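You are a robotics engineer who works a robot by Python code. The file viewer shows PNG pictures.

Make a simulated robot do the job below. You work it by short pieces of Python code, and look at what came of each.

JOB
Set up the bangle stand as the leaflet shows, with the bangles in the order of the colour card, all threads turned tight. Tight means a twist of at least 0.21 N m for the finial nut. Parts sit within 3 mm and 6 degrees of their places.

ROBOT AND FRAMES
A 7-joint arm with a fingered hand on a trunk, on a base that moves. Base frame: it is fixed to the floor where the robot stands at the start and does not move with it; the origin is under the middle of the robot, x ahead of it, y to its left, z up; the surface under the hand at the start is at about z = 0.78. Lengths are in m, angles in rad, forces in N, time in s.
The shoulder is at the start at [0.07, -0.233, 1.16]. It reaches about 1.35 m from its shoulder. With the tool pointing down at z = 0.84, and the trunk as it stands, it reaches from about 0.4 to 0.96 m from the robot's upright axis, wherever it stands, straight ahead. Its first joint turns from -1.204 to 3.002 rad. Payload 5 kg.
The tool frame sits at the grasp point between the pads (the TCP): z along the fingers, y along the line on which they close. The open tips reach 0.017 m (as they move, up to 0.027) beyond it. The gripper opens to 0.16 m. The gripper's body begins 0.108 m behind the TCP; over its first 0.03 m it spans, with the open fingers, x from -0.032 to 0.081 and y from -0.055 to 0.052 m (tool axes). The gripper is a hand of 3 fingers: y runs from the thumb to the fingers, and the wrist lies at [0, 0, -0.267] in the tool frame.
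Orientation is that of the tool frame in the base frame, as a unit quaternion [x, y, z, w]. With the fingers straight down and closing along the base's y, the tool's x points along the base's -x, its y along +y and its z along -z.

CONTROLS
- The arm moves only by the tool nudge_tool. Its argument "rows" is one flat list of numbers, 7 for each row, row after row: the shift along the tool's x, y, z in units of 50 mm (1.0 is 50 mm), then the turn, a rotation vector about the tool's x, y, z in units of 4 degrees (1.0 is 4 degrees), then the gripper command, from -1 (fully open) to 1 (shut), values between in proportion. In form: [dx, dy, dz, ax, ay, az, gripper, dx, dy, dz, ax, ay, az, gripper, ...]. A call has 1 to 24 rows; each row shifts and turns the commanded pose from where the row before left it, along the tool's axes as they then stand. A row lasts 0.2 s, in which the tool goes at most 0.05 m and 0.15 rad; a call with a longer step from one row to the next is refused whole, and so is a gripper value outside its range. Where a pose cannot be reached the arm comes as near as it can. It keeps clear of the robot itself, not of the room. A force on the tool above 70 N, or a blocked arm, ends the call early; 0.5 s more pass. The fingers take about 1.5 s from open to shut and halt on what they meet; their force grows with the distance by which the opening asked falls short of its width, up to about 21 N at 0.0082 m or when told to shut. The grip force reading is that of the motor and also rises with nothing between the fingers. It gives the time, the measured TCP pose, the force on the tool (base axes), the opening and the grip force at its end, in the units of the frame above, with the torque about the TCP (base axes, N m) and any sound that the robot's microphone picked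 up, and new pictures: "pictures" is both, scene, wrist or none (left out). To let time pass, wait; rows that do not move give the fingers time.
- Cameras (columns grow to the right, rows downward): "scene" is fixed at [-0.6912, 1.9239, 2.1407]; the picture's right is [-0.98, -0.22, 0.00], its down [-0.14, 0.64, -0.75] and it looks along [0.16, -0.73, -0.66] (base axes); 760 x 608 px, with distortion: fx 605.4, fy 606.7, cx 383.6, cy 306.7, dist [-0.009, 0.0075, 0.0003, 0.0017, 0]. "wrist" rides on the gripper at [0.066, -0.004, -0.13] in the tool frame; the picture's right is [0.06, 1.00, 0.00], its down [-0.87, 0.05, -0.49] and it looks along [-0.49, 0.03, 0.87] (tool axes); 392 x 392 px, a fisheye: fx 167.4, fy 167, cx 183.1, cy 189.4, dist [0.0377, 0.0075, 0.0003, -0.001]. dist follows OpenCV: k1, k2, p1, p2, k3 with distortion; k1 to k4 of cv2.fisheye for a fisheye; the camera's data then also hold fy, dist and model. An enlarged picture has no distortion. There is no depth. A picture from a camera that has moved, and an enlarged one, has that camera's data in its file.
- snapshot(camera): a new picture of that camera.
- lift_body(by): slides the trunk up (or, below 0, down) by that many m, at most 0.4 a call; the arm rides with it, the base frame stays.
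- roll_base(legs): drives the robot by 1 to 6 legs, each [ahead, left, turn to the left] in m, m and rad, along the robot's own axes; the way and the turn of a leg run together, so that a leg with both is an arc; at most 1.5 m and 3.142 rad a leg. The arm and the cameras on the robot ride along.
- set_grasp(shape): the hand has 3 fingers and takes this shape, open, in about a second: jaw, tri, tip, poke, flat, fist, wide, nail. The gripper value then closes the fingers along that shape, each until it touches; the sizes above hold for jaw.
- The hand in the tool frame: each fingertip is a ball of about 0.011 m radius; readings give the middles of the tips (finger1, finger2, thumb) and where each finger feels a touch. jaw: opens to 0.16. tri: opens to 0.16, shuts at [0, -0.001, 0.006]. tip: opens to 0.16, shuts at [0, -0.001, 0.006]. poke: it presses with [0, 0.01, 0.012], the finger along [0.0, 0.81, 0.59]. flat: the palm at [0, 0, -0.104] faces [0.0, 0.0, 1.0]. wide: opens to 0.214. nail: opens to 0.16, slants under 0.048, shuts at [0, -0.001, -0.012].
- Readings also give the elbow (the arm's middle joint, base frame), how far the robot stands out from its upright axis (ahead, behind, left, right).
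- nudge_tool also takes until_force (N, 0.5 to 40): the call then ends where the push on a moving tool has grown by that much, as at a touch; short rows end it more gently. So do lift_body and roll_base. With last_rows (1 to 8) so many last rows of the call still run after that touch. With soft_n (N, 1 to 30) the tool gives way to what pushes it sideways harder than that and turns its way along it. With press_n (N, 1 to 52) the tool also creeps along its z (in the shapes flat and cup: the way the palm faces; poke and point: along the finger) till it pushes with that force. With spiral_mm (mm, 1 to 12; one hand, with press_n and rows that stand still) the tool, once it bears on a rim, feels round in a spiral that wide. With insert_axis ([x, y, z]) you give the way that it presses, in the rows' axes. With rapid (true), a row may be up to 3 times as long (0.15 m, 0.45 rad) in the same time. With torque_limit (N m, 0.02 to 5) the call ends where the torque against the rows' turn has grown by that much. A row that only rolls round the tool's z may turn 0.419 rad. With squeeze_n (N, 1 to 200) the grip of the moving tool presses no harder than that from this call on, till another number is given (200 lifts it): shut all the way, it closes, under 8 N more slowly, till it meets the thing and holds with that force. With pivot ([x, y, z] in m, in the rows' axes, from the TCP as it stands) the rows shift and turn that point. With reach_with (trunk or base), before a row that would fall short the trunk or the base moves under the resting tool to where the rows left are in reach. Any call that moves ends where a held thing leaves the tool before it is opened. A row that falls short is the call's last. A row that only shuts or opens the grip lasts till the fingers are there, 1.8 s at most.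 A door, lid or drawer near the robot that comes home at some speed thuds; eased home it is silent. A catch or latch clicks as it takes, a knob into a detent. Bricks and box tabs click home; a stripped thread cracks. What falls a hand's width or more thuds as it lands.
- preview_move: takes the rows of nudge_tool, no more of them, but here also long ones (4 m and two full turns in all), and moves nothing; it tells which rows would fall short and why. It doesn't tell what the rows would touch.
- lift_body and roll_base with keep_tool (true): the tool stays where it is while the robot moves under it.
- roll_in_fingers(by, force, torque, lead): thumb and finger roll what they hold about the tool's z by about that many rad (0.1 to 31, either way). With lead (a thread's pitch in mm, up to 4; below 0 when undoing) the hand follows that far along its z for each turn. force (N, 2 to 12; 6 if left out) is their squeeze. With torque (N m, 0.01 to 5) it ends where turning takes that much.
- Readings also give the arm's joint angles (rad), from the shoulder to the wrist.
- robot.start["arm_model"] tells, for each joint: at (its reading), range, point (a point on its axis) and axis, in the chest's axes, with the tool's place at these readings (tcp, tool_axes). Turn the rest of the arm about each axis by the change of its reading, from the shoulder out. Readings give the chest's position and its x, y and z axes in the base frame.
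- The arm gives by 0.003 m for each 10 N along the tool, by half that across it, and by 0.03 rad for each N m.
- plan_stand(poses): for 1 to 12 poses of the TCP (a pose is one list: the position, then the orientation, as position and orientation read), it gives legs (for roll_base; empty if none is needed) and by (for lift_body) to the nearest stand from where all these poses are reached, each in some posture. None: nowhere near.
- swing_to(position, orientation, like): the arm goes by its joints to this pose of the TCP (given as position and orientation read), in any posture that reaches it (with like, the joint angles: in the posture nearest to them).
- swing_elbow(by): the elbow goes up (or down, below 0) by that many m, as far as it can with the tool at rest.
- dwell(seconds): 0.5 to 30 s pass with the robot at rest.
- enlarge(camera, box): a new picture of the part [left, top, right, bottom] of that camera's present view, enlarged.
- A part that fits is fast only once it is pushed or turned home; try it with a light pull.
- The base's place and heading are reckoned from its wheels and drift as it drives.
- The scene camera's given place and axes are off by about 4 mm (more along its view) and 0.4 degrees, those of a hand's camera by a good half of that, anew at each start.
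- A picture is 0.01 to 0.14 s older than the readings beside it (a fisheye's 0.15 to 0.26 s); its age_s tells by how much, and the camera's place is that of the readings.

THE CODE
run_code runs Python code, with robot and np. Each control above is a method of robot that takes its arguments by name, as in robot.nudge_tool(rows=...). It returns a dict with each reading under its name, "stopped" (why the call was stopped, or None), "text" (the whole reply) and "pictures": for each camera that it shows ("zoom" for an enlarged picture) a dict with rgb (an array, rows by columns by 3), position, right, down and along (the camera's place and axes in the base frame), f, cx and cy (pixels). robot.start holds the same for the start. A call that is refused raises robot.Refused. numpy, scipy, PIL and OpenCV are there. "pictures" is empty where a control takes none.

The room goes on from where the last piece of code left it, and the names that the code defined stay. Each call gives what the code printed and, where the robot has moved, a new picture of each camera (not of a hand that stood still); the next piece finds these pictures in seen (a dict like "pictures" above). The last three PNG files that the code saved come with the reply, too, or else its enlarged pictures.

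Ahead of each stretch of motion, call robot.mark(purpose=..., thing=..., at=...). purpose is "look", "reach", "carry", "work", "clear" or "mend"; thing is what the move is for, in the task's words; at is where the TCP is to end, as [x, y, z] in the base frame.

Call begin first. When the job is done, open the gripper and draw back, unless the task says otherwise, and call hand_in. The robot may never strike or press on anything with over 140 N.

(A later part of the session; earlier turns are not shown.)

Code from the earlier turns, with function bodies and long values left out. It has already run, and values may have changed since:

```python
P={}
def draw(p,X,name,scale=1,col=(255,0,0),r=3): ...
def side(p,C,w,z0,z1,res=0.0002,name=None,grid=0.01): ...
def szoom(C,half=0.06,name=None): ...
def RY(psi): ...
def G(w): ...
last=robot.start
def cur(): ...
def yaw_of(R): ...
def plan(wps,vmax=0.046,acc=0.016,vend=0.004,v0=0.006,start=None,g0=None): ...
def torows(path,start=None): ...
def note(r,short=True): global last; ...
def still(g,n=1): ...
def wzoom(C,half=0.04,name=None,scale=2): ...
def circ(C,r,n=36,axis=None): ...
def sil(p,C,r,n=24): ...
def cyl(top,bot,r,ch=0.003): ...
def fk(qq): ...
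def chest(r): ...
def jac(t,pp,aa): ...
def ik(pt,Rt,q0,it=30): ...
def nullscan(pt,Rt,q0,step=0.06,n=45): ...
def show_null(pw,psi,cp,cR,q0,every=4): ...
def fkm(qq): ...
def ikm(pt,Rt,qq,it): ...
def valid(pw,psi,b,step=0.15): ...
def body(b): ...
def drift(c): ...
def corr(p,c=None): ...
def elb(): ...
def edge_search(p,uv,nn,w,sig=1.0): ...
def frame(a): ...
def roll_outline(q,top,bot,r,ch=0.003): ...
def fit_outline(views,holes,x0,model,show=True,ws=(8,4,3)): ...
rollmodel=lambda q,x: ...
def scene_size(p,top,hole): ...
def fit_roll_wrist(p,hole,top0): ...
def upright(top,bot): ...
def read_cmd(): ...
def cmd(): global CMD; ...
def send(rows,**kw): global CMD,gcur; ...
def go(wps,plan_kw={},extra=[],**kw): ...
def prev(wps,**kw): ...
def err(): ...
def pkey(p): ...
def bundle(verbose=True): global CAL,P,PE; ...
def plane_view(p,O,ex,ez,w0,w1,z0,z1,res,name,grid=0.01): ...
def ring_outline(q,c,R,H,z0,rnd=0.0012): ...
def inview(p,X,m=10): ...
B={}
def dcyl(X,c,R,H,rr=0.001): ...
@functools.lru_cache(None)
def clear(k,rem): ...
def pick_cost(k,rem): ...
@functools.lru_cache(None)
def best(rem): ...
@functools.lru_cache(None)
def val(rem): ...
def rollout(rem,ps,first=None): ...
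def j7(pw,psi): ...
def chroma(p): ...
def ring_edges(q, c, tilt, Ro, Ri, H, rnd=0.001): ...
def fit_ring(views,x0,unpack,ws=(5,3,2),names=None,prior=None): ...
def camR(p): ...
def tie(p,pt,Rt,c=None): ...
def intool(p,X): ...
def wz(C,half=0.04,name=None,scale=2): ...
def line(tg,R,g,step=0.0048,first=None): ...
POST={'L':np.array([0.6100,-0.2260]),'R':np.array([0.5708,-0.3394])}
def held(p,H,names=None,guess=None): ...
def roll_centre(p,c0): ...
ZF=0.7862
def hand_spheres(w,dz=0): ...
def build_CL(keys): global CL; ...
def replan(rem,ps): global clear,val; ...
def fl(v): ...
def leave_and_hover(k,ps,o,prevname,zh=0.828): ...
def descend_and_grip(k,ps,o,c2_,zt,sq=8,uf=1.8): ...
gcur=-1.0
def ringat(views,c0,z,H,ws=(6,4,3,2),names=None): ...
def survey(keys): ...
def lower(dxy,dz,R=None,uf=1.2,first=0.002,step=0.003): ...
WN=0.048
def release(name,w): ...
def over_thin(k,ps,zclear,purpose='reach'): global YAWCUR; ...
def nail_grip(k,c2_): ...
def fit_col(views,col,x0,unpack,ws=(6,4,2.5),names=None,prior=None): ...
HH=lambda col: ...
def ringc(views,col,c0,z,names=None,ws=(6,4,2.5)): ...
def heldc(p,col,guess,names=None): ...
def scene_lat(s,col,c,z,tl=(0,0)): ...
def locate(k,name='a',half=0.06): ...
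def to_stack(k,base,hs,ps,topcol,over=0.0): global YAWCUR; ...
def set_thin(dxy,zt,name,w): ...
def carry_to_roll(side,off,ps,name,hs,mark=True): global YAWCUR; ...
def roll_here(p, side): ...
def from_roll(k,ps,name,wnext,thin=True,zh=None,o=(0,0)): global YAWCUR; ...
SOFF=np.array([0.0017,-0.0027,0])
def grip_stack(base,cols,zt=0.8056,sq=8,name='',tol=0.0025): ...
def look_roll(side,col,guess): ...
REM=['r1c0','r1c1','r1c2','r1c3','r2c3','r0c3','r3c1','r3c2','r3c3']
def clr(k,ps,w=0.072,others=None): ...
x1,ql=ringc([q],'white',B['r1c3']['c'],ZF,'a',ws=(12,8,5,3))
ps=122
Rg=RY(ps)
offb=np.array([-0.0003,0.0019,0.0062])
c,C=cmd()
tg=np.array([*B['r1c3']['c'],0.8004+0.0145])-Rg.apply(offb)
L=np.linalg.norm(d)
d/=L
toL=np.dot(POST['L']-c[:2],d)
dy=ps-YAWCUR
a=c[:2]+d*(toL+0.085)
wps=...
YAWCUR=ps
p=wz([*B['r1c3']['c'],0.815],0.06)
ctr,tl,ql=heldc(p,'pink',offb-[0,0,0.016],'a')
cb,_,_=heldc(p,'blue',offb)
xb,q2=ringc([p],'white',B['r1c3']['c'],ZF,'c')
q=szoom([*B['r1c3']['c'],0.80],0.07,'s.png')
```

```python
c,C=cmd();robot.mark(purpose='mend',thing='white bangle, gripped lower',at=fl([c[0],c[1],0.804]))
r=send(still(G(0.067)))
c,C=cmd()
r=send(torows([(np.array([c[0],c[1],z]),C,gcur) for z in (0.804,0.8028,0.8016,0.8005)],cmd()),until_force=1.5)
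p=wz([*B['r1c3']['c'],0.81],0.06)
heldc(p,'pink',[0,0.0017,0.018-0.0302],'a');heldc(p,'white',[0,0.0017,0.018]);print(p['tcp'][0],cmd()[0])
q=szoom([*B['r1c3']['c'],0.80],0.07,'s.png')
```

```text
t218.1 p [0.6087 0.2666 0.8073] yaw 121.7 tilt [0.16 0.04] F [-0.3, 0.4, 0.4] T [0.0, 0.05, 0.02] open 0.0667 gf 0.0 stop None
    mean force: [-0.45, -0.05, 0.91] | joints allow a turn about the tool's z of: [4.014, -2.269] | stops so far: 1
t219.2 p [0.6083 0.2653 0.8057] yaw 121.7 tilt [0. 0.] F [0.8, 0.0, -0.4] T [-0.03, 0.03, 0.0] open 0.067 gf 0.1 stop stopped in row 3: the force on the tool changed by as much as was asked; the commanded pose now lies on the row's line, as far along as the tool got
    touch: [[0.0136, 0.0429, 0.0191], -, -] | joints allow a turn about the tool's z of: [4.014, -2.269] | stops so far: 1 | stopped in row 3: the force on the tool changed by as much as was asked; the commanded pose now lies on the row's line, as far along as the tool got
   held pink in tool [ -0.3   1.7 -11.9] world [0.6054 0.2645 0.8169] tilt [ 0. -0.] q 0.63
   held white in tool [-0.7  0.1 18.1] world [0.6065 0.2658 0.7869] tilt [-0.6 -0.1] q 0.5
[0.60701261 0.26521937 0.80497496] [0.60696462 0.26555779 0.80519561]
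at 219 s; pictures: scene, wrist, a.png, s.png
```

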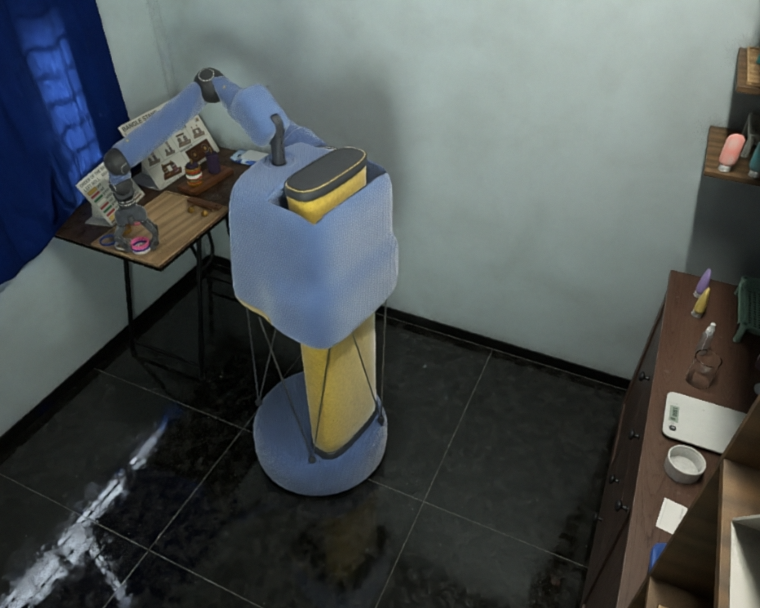

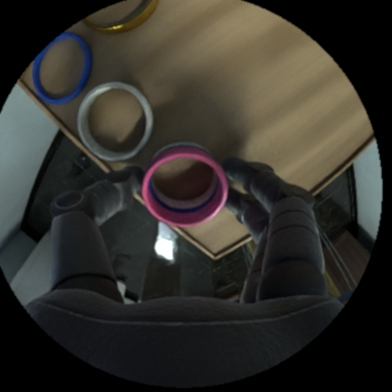

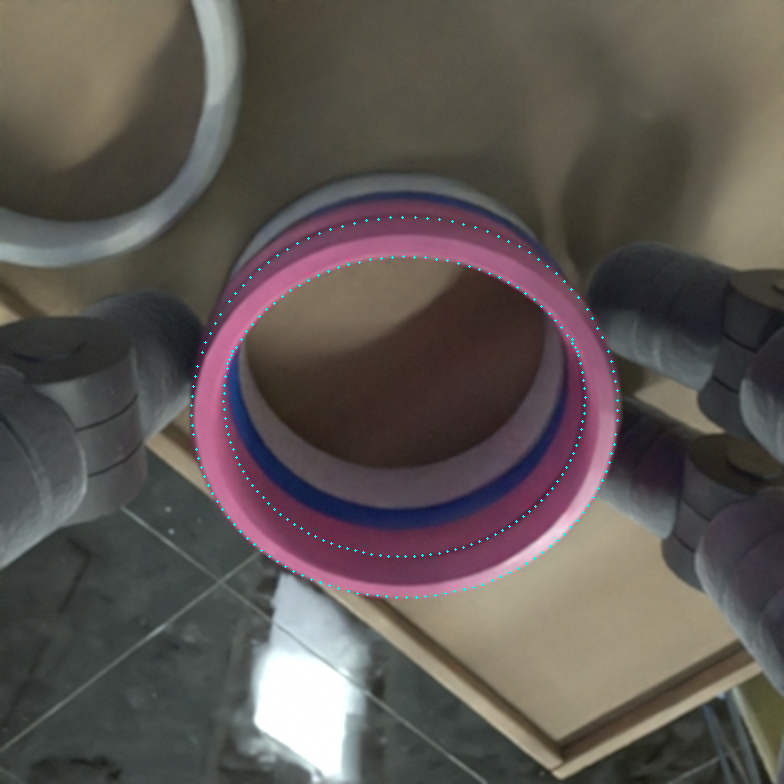

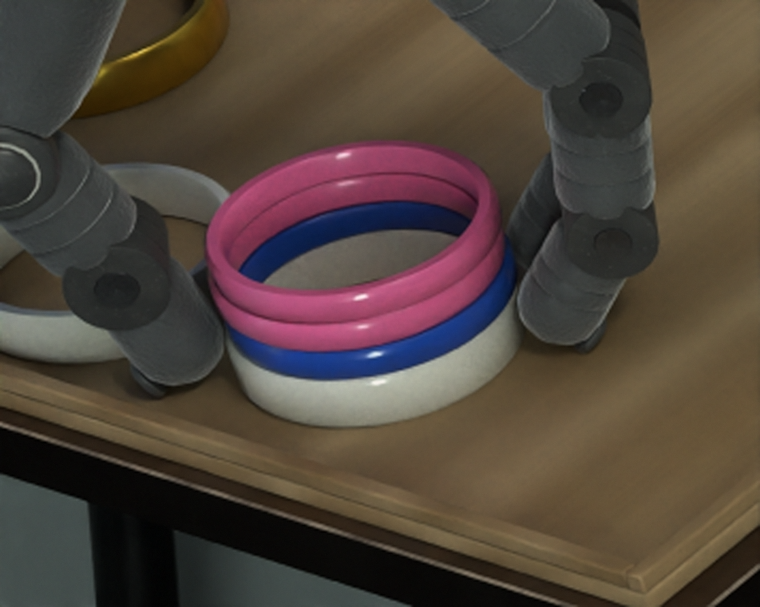

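```python
r=send(still(1.0),squeeze_n=9)
p=wz([*B['r1c3']['c'],0.81],0.06)
heldc(p,'pink',[0,0.0017,0.018-0.0302],'a');heldc(p,'blue',[0,0.0017,0.018-0.0142]);heldc(p,'white',[0,0.0017,0.018]);print(p['tcp'][0],cmd()[0])
q=szoom([*B['r1c3']['c'],0.80],0.07,'s.png')
```

```text
t220.1 p [0.6077 0.2646 0.8056] yaw 121.7 tilt [0. 0.] F [-1.3, -0.5, 1.2] T [-0.03, 0.11, 0.04] open 0.0603 gf 8.8 stop None
    mean force: [-0.31, -0.26, 1.01] | touch: [[0.0118, 0.0337, 0.0048], [-0.0145, 0.0356, 0.0085], [-0.001, -0.032, 0.0037]] | joints allow a turn about the tool's z of: [4.014, -2.269] | stops so far: 1
   held pink in tool [ -0.5   2.  -11.8] world [0.6051 0.2644 0.8166] tilt [-0.2 -0.2] q 0.56
   held blue in tool [-0.7  1.3  3.6] world [0.6056 0.2649 0.8012] tilt [ 0.3 -0.3] q 0.36
   held white in tool [-0.7  0.9 17.9] world [0.6059 0.2651 0.7868] tilt [-0.9  0.1] q 0.48
[0.60707198 0.26501242 0.80477852] [0.60696462 0.26555779 0.80519561]
at 220 s; pictures: scene, wrist, a.png, s.png
```

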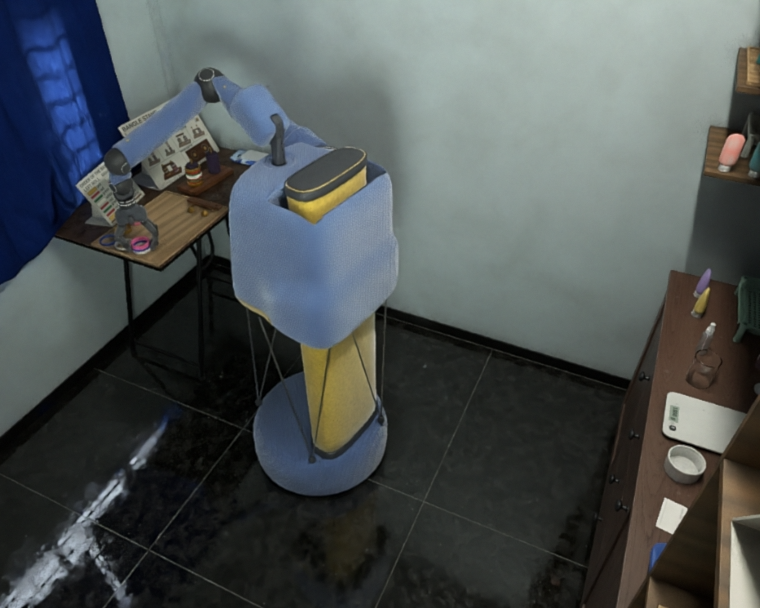

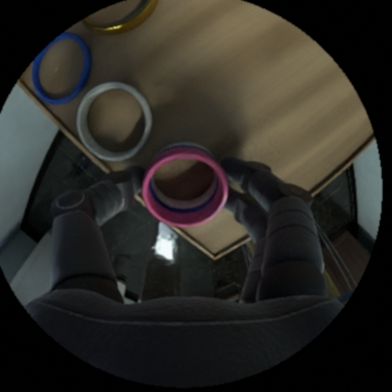

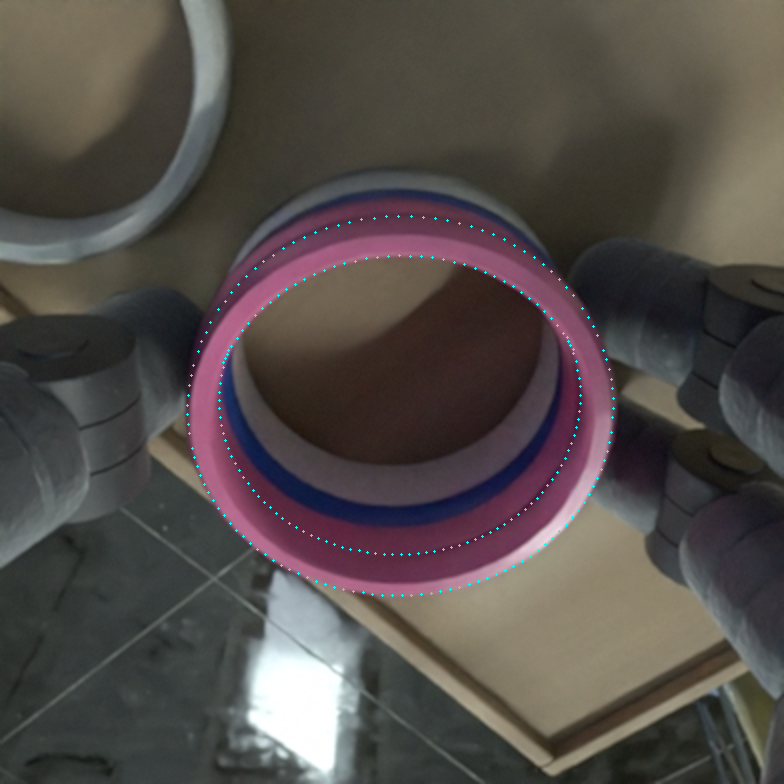

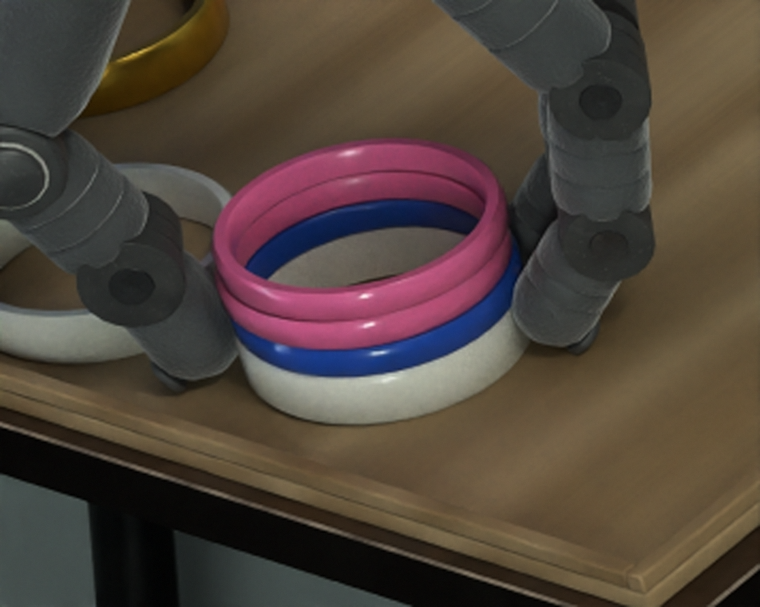

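```python
off=np.array([-0.0005,0.0015,0.0182])
r=carry_to_roll('R',off,114,'white, blue, pink and pink bangles onto the right roll',0.0)
d1,d2,p=look_roll('R','pink',off-[0,0,0.0302])
heldc(p,'white',off);heldc(p,'blue',off-[0,0,0.0142]);print(p['tcp'][0]-cmd()[0])
q=szoom([*POST['R'],0.89],0.07,'s.png')
```

```text
t225.1 p [ 0.5736 -0.342   0.9212] yaw 114.1 tilt [-0.06 -0.1 ] F [0.0, -0.2, 0.3] T [-0.02, -0.01, -0.01] open 0.0592 gf 9.2 stop None
    mean force: [0.09, 0.2, -0.86] | touch: [[0.0128, 0.0319, 0.0041], [-0.0139, 0.0333, 0.0063], [-0.0008, -0.0318, 0.0052]] | joints allow a turn about the tool's z of: [4.887, -1.222] | stops so far: 1
   elbow [0.1473, -0.2565, 1.3676] wall 0.234 j [2.073, 0.607, -2.337, 1.243, -1.264, 0.524, -1.833] trunk [-0.55, 0.39]
   held pink in tool [ -1.1   2.5 -12.1] world [ 0.5699 -0.3418  0.9334] tilt [0.1 0.7] q 0.57
   roll [ 0.5703 -0.3412] tip [ 0.5703 -0.3408] minus ring [0.4 0.6] [0.4 1. ]
   held white in tool [-0.7  1.3 19.4] world [ 0.5712 -0.3417  0.9019] tilt [ 0.5 -2.9] q 0.39
   held blue in tool [-1.1  1.9  3.3] world [ 0.5705 -0.3416  0.9179] tilt [0.2 0.8] q 0.39
[ 0.00029766 -0.0014712  -0.00021997]
at 225 s; pictures: scene, wrist, a.png, c.png, s.png
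```

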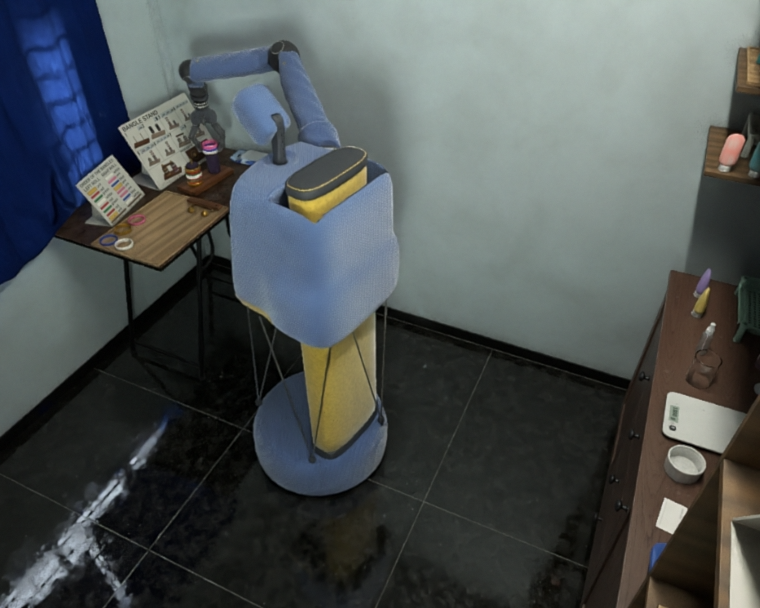

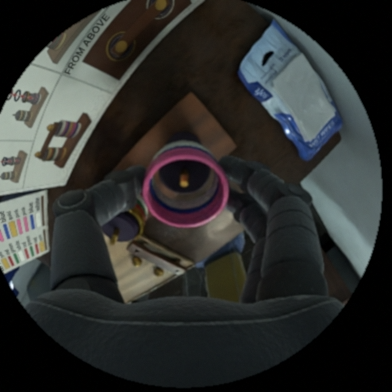

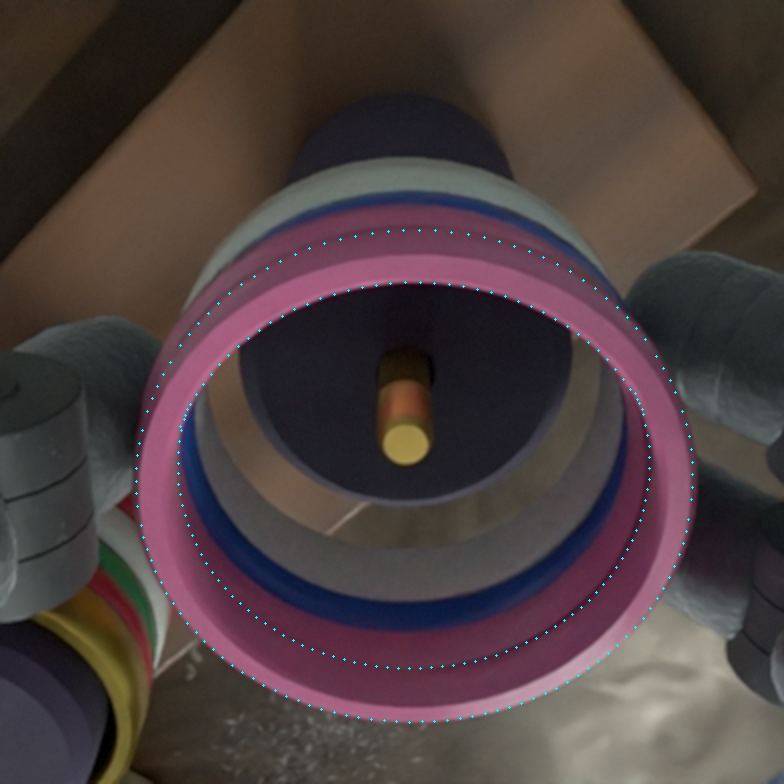

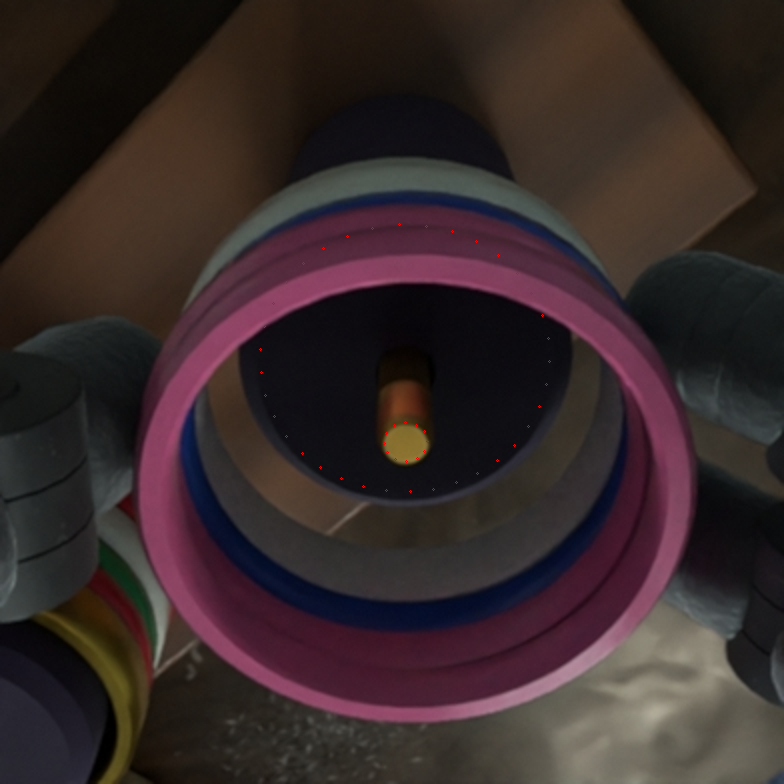

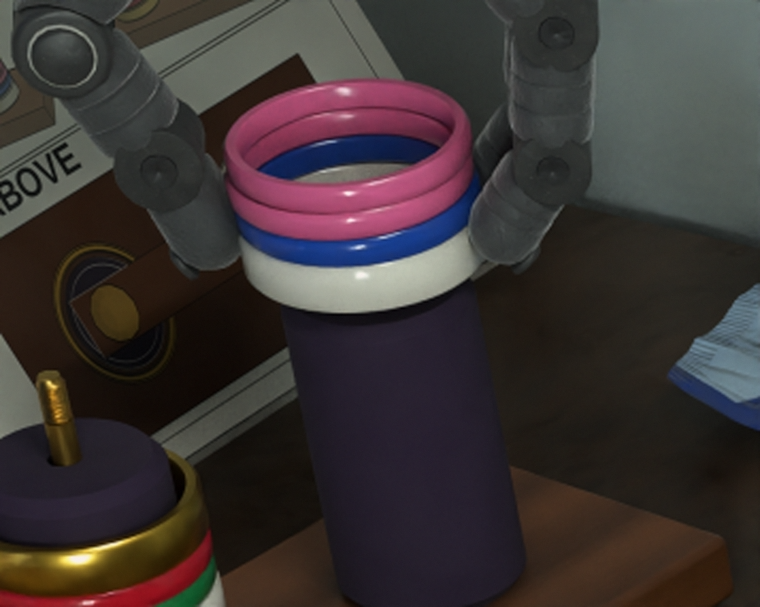

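```python
POST['R']=np.array([0.5704,-0.3409]);REM.remove('r1c3')
r=lower([-0.0002,0.0001],cmd()[0][2]-0.819,uf=1.8,first=0.003,step=0.0048)
q=szoom([*POST['R'],0.85],0.07,'s.png')
for k in ['r3c3','r3c1','r3c2','r2c3']:
    print(k,[(ps,round(clr(k,ps,0.048 if B[k]['H']<0.01 else 0.072)[0]*1e3,1)) for ps in range(30,181,10)])
```

```text
t230.3 p [ 0.5741 -0.3409  0.8203] yaw 114.1 tilt [-0.22 -0.13] F [0.2, -0.5, -0.3] T [0.02, 0.02, -0.02] open 0.0592 gf 9.3 stop stopped in row 22: the force on the tool changed by as much as was asked; the commanded pose now lies on the row's line, as far along as the tool got
    touch: [[0.0122, 0.031, 0.0036], [-0.0129, 0.0336, 0.0069], [-0.0019, -0.0317, 0.0049]] | joints allow a turn about the tool's z of: [4.887, -1.222] | stops so far: 1 | stopped in row 22: the force on the tool changed by as much as was asked; the commanded pose now lies on the row's line, as far along as the tool got
r3c3 [(30, np.float64(1.7)), (40, np.float64(-1.7)), (50, np.float64(-3.4)), (60, np.float64(-3.0)), (70, np.float64(-0.6)), (80, np.float64(0.9)), (90, np.float64(-2.2)), (100, np.float64(-3.5)), (110, np.float64(-2.7)), (120, np.float64(0.1)), (130, np.float64(-1.8)), (140, np.float64(-3.4)), (150, np.float64(-3.0)), (160, np.float64(-0.5)), (170, np.float64(0.8)), (180, np.float64(-2.3))]
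r3c1 [(30, np.float64(1.1)), (40, np.float64(5.3)), (50, np.float64(10.6)), (60, np.float64(16.6)), (70, np.float64(22.9)), (80, np.float64(29.4)), (90, np.float64(35.3)), (100, np.float64(29.0)), (110, np.float64(22.6)), (120, np.float64(16.4)), (130, np.float64(10.5)), (140, np.float64(5.3)), (150, np.float64(1.3)), (160, np.float64(-1.2)), (170, np.float64(-1.8)), (180, np.float64(-0.3))]
r3c2 [(30, np.float64(-4.7)), (40, np.float64(2.8)), (50, np.float64(10.9)), (60, np.float64(18.8)), (70, np.float64(22.4)), (80, np.float64(28.0)), (90, np.float64(24.1)), (100, np.float64(15.7)), (110, np.float64(7.5)), (120, np.float64(-0.3)), (130, np.float64(-7.1)), (140, np.float64(-11.8)), (150, np.float64(-13.4)), (160, np.float64(-14.3)), (170, np.float64(-14.9)), (180, np.float64(-12.8))]
r2c3 [(30, np.float64(12.6)), (40, np.float64(4.3)), (50, np.float64(-3.5)), (60, np.float64(-10.0)), (70, np.float64(-14.2)), (80, np.float64(-14.9)), (90, np.float64(-12.0)), (100, np.float64(-6.3)), (110, np.float64(1.0)), (120, np.float64(9.1)), (130, np.float64(17.6)), (140, np.float64(26.0)), (150, np.float64(34.1)), (160, np.float64(30.5)), (170, np.float64(24.3)), (180, np.float64(19.9))]
at 230 s; pictures: scene, wrist, s.png
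```

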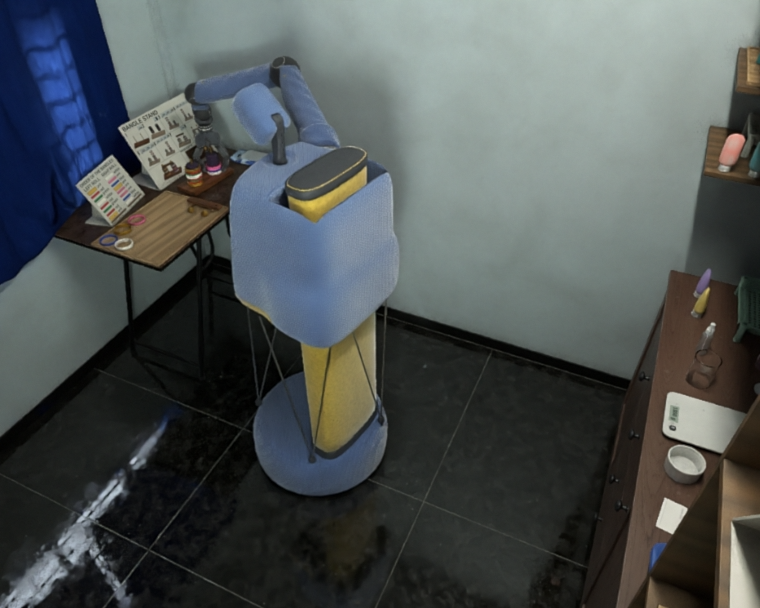

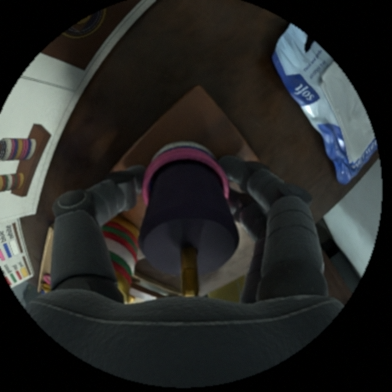

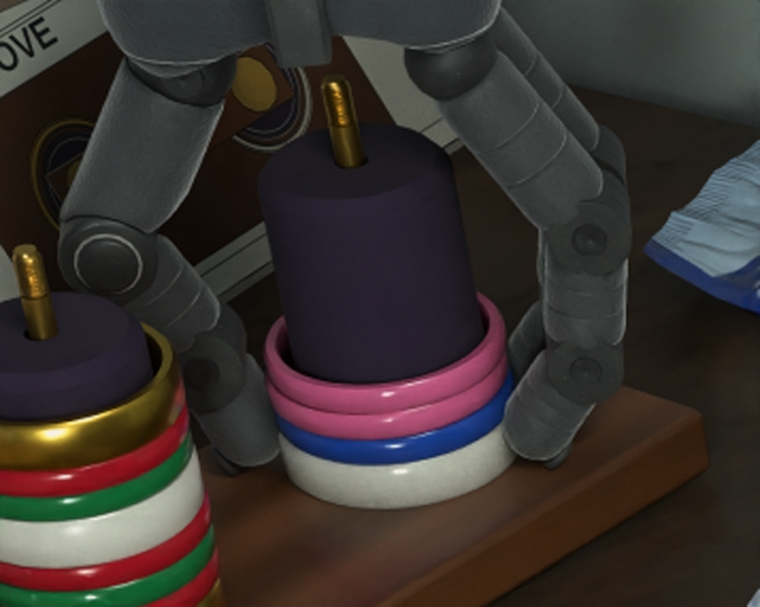

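```python
print({k:np.round(v,3) for k,v in P.items()})
q=szoom([0.82,0.15,0.84],0.17,'s.png')
qq=corr(q)
pts=[]
for k,ps in (('r3c3',122),('r3c1',105),('r3c2',133)):
    c=np.array([*B[k]['c'],0.808]);pts+=[c+RY(ps).apply(v) for v in ([0,-0.045,0.005],[0,-0.07,-0.02],[0,-0.095,-0.055])]
draw(qq,np.array(pts),'a.png',1,r=3)
```

```text
{'barhole_near': array([ 0.441, -0.06 ,  0.81 ]), 'barhole_far': array([ 0.557, -0.087,  0.81 ]), 'nut_near': array([ 0.471, -0.009,  0.813]), 'nut_far': array([ 0.539, -0.026,  0.812]), 'rollnear': array([ 0.629, -0.087,  0.88 ]), 'rollfar': array([ 0.693, -0.102,  0.88 ]), 'postL_top': array([ 0.61 , -0.226,  0.92 ]), 'postR_top': array([ 0.57, -0.34,  0.92]), 'postL_bot': array([ 0.61 , -0.227,  0.803]), 'postR_bot': array([ 0.57 , -0.34 ,  0.803]), 'base_corner_nr': array([ 0.498, -0.381,  0.803]), 'base_corner_fr': array([ 0.598, -0.415,  0.804]), 'tray_corner': array([ 0.4  , -0.084,  0.792]), 'speck': array([ 0.558, -0.177,  0.782]), 'speck2': array([ 0.568, -0.15 ,  0.782]), 'tray_nl': array([0.496, 0.346, 0.792]), 'tray_fl': array([0.815, 0.273, 0.792]), 'c1': array([0.882, 0.093, 0.913]), 'c2': array([ 0.881, -0.031,  0.913]), 'c3': array([0.82 , 0.094, 0.807]), 'c4': array([ 0.819, -0.03 ,  0.807]), 'roll_held': array([ 0.63 , -0.086,  0.879]), 'roll_held2': array([0.43 , 0.085, 1.039]), 'roll_held3': array([ 0.576, -0.337,  1.023])}
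at 230 s; pictures: s.png, a.png
```

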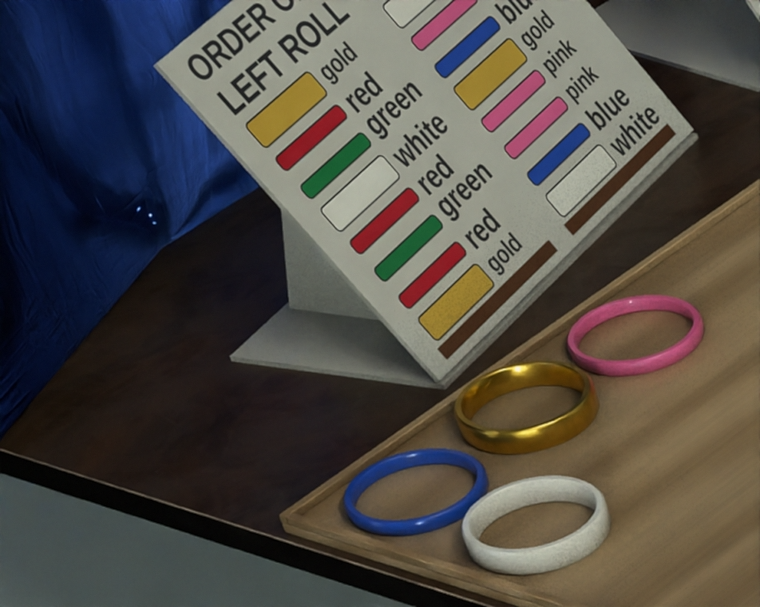

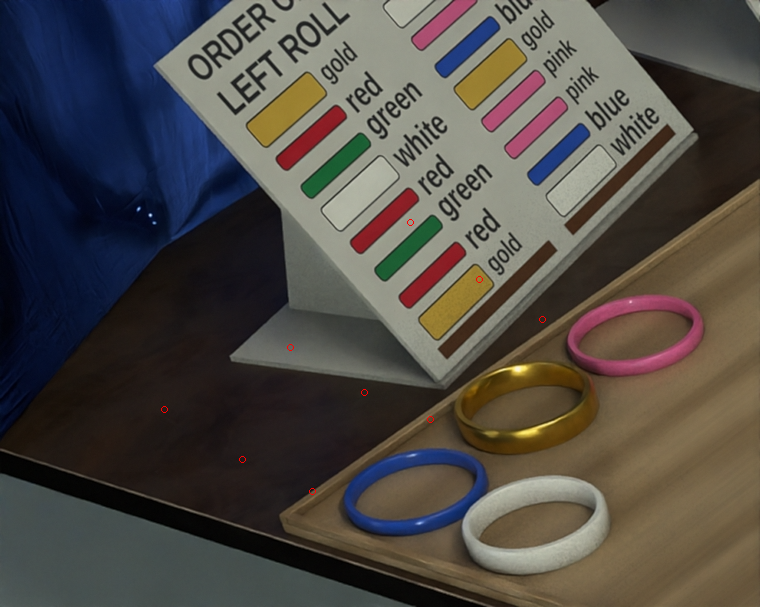

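```python
x,ql,p=from_roll('r3c3',122,'white, blue, pink and pink bangles',WN,thin=True,zh=0.822)
print(ringc([wz([*B['r3c2']['c'],0.79],0.06)],'gold',B['r3c2']['c'],ZF),ringc([wz([*B['r2c3']['c'],0.79],0.06)],'white',B['r2c3']['c'],ZF))
q=szoom([*POST['R'],0.85],0.07,'s.png')
```

```text
t231.5 p [ 0.5732 -0.3405  0.8206] yaw 114.1 tilt [-0.06 -0.1 ] F [0.1, -0.2, 0.6] T [0.0, 0.01, -0.01] open 0.0698 gf 0.0 stop None
    mean force: [0.0, 0.09, -0.19] | joints allow a turn about the tool's z of: [4.887, -1.222] | stops so far: 1
t236.1 p [0.7607 0.2369 0.8243] yaw 121.8 tilt [ 0.1  -0.06] F [-0.6, 0.4, 0.3] T [-0.03, -0.01, 0.02] open 0.0484 gf 0.0 stop None
    mean force: [0.38, -0.01, -0.1] | joints allow a turn about the tool's z of: [4.363, -2.094] | stops so far: 1
   elbow [0.3897, 0.0311, 1.3043] wall 0.565 j [1.859, -0.049, -2.059, 1.197, -1.197, 0.44, -1.264] trunk [-0.551, 0.389]
   found r3c3 [763.3 237.6] 0.83 shift [ 0.2 -0.2] tcp-cmd [-1.4  0.6  1.4]
(array([0.74580873, 0.15958604]), 0.63) (array([0.68547718, 0.25535367]), 0.46)
at 236 s; pictures: scene, wrist, a.png, s.png
```

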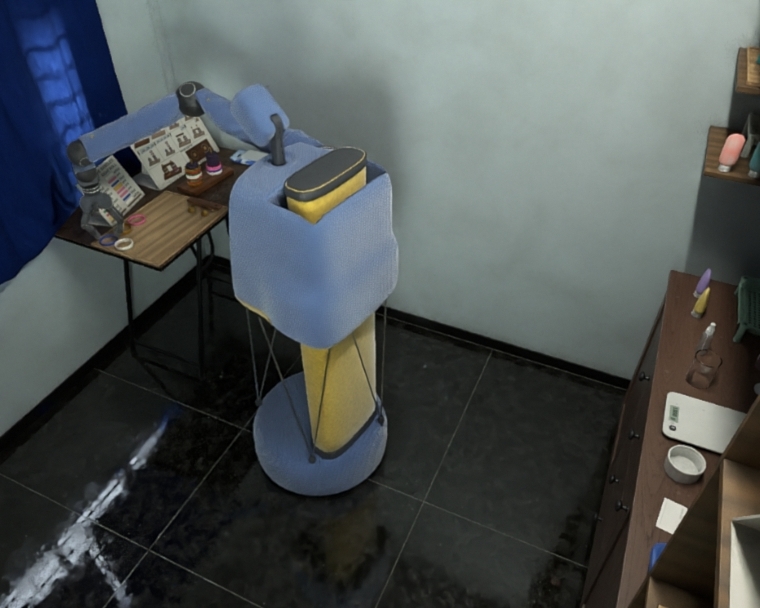

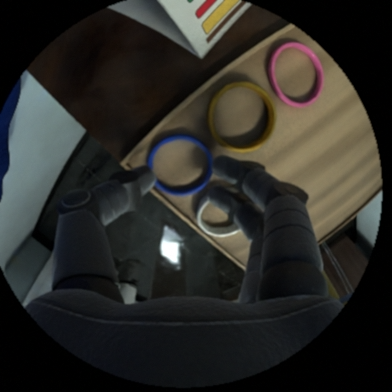

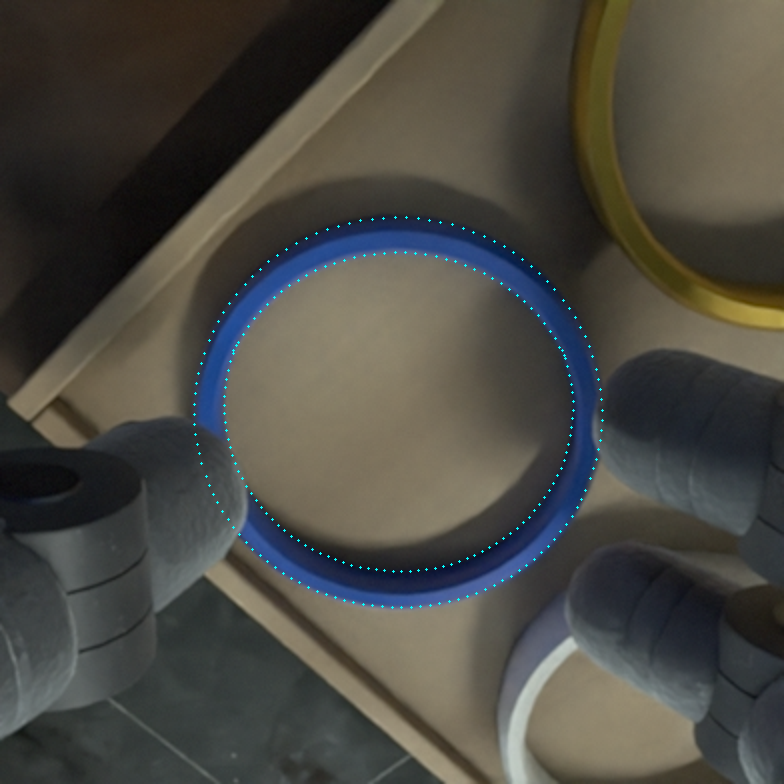

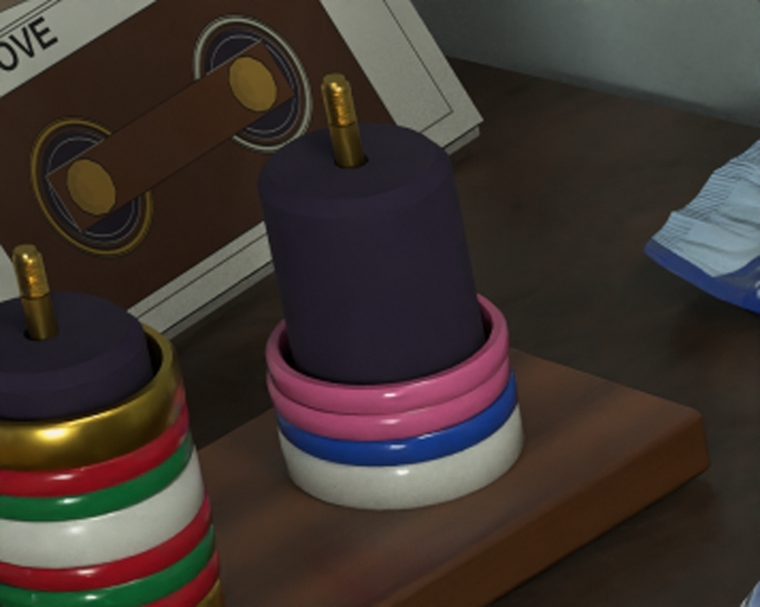

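```python
B['r3c2']['c']=np.array([0.7455,0.1604]);B['r2c3']['c']=np.array([0.6861,0.2553])
ok=nail_grip('r3c3',x+[0.0009,-0.0003])
print(ok)
if ok:
    res=to_stack('r3c3','r3c2',0.0142,118,'gold')
```

```text
t237.9 p [0.762  0.2358 0.809 ] yaw 121.8 tilt [0.06 0.1 ] F [-0.4, 0.9, 1.0] T [-0.01, 0.0, 0.0] open 0.0484 gf 0.1 stop stopped in row 6: the force on the tool changed by as much as was asked; the commanded pose now lies on the row's line, as far along as the tool got
    touch: [-, -, [-0.0006, -0.0338, 0.0156]] | joints allow a turn about the tool's z of: [4.363, -2.094] | stops so far: 1 | stopped in row 6: the force on the tool changed by as much as was asked; the commanded pose now lies on the row's line, as far along as the tool got
t238.8 p [0.7631 0.235  0.8115] yaw 121.8 tilt [0.06 0.1 ] F [-0.4, -0.7, 2.0] T [0.04, -0.01, 0.02] open 0.04 gf 5.1 stop None
    mean force: [-0.22, 0.01, 1.55] | touch: [[0.0096, 0.0286, 0.0175], [-0.0101, 0.0301, 0.018], [0.0003, -0.035, 0.0188]] | joints allow a turn about the tool's z of: [4.363, -2.094] | stops so far: 1
True
t240.8 p [0.7431 0.1588 0.8321] yaw 118.2 tilt [-0.14  0.22] F [-0.2, 0.0, 0.3] T [-0.01, 0.0, -0.01] open 0.0393 gf 4.8 stop None
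    mean force: [0.08, 0.08, -0.54] | touch: [[0.0092, 0.0293, 0.0179], [-0.0103, 0.0302, 0.0181], [0.0009, -0.0352, 0.0177]] | joints allow a turn about the tool's z of: [4.363, -2.094] | stops so far: 1
   held blue in tool [-1.2 -3.1 24.4] world [0.7454 0.1614 0.8078] tilt [ 0.9 -0.1] q 0.71
   top [0.745  0.1608] 0.33 base [0.7449 0.1609] 0.33 offsets [-0.4 -0.6] [-0.5 -0.5]
at 241 s; pictures: scene, wrist, a.png, c.png
```

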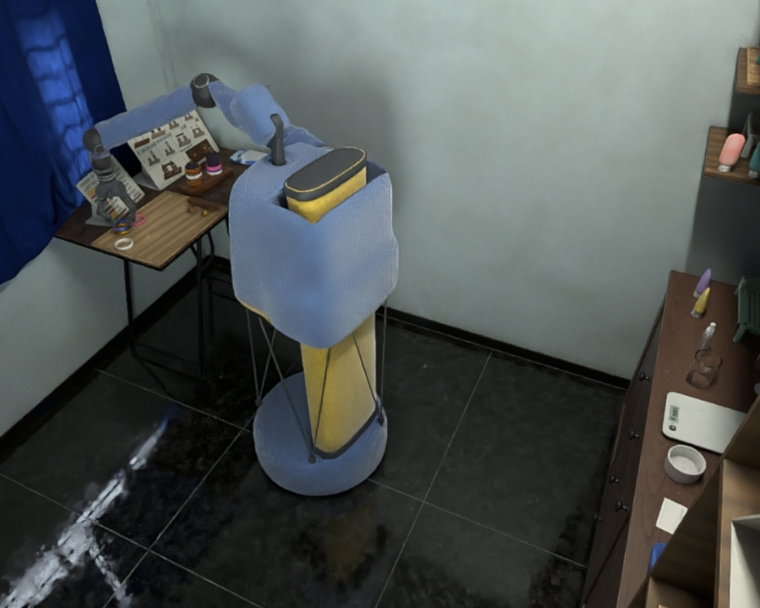

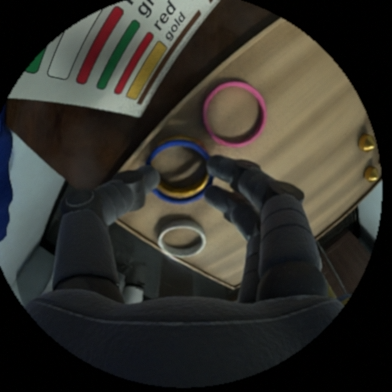

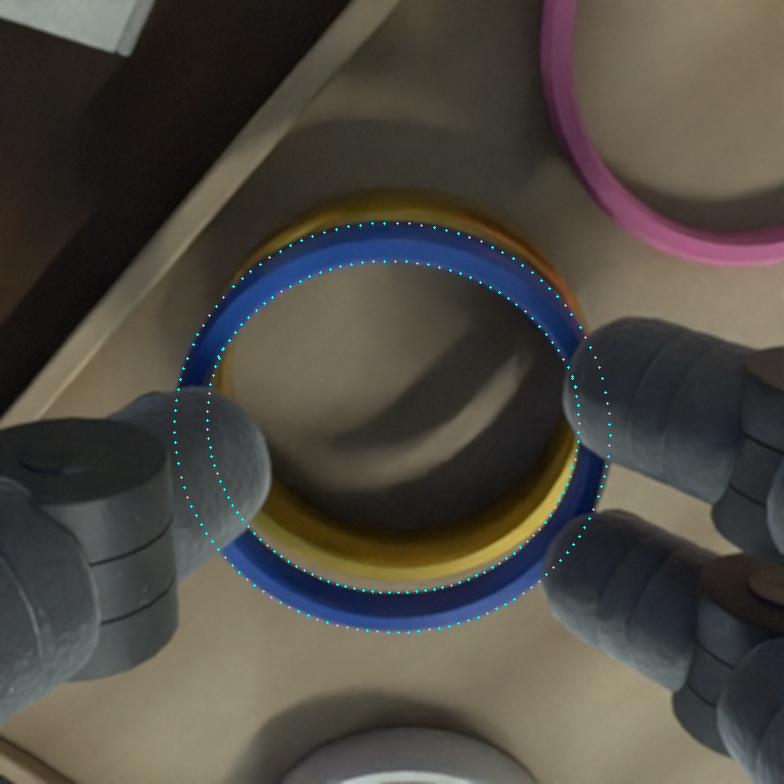

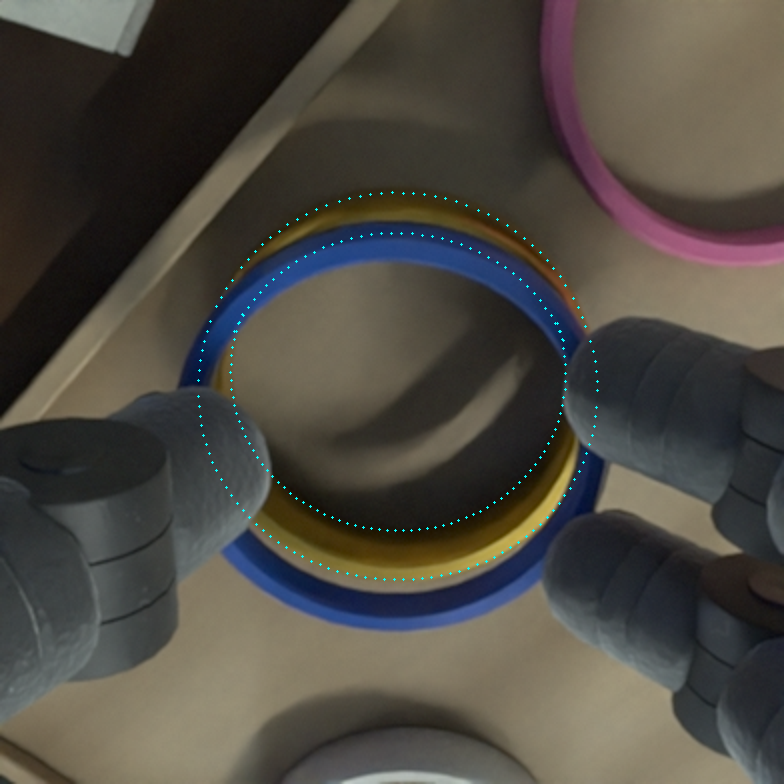

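```python
B['r3c2']['c']=np.array([0.7452,0.1605]);c,C=cmd();e=cur()[0]-c;print(e)
r=set_thin(np.array([-0.0003,-0.0009])+0.3*e[:2],0.8125+0.0142,'blue bangle',WN);REM.remove('r3c3')
p=wz([*B['r3c2']['c'],0.805],0.06)
print(ringc([p],'blue',B['r3c2']['c'],ZF+0.0142,'c'),ringc([p],'gold',B['r3c2']['c'],ZF))
x,ql,p=over_thin('r3c1',118,0.834)
q=szoom([*B['r3c2']['c'],0.80],0.07,'s.png')
```

```text
[-4.27366799e-04  1.51527034e-05  2.00000000e-04]
t241.5 p [0.7442 0.1576 0.828 ] yaw 118.2 tilt [-0.14  0.22] F [-0.2, -0.2, -0.1] T [0.04, 0.0, -0.02] open 0.0393 gf 4.9 stop None
    touch: [[0.0092, 0.029, 0.0186], [-0.0093, 0.0303, 0.0183], [0.0011, -0.0359, 0.0175]] | joints allow a turn about the tool's z of: [4.363, -2.094] | stops so far: 1
t242.5 p [0.7442 0.1577 0.8281] yaw 118.2 tilt [-0.04  0.16] F [-0.7, -0.4, 0.9] T [0.01, -0.02, -0.01] open 0.0474 gf 0.0 stop None
    mean force: [-0.05, -0.08, -0.07] | joints allow a turn about the tool's z of: [4.363, -2.094] | stops so far: 1
(array([0.74521784, 0.16028175]), 0.82) (array([0.74563007, 0.16002543]), 0.21)
t244.1 p [0.7263 0.0807 0.8192] yaw 118.2 tilt [-0.14  0.22] F [-0.2, 0.5, -0.2] T [0.0, -0.02, -0.01] open 0.0474 gf 0.0 stop None
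    mean force: [0.11, 0.07, -0.01] | joints allow a turn about the tool's z of: [4.363, -1.92] | stops so far: 1
   found r3c1 [726.6  83.9] 0.84 shift [-1.5  0.5] tcp-cmd [-0.4 -1.1  0.1]
at 244 s; pictures: scene, wrist, c.png, a.png, s.png
```

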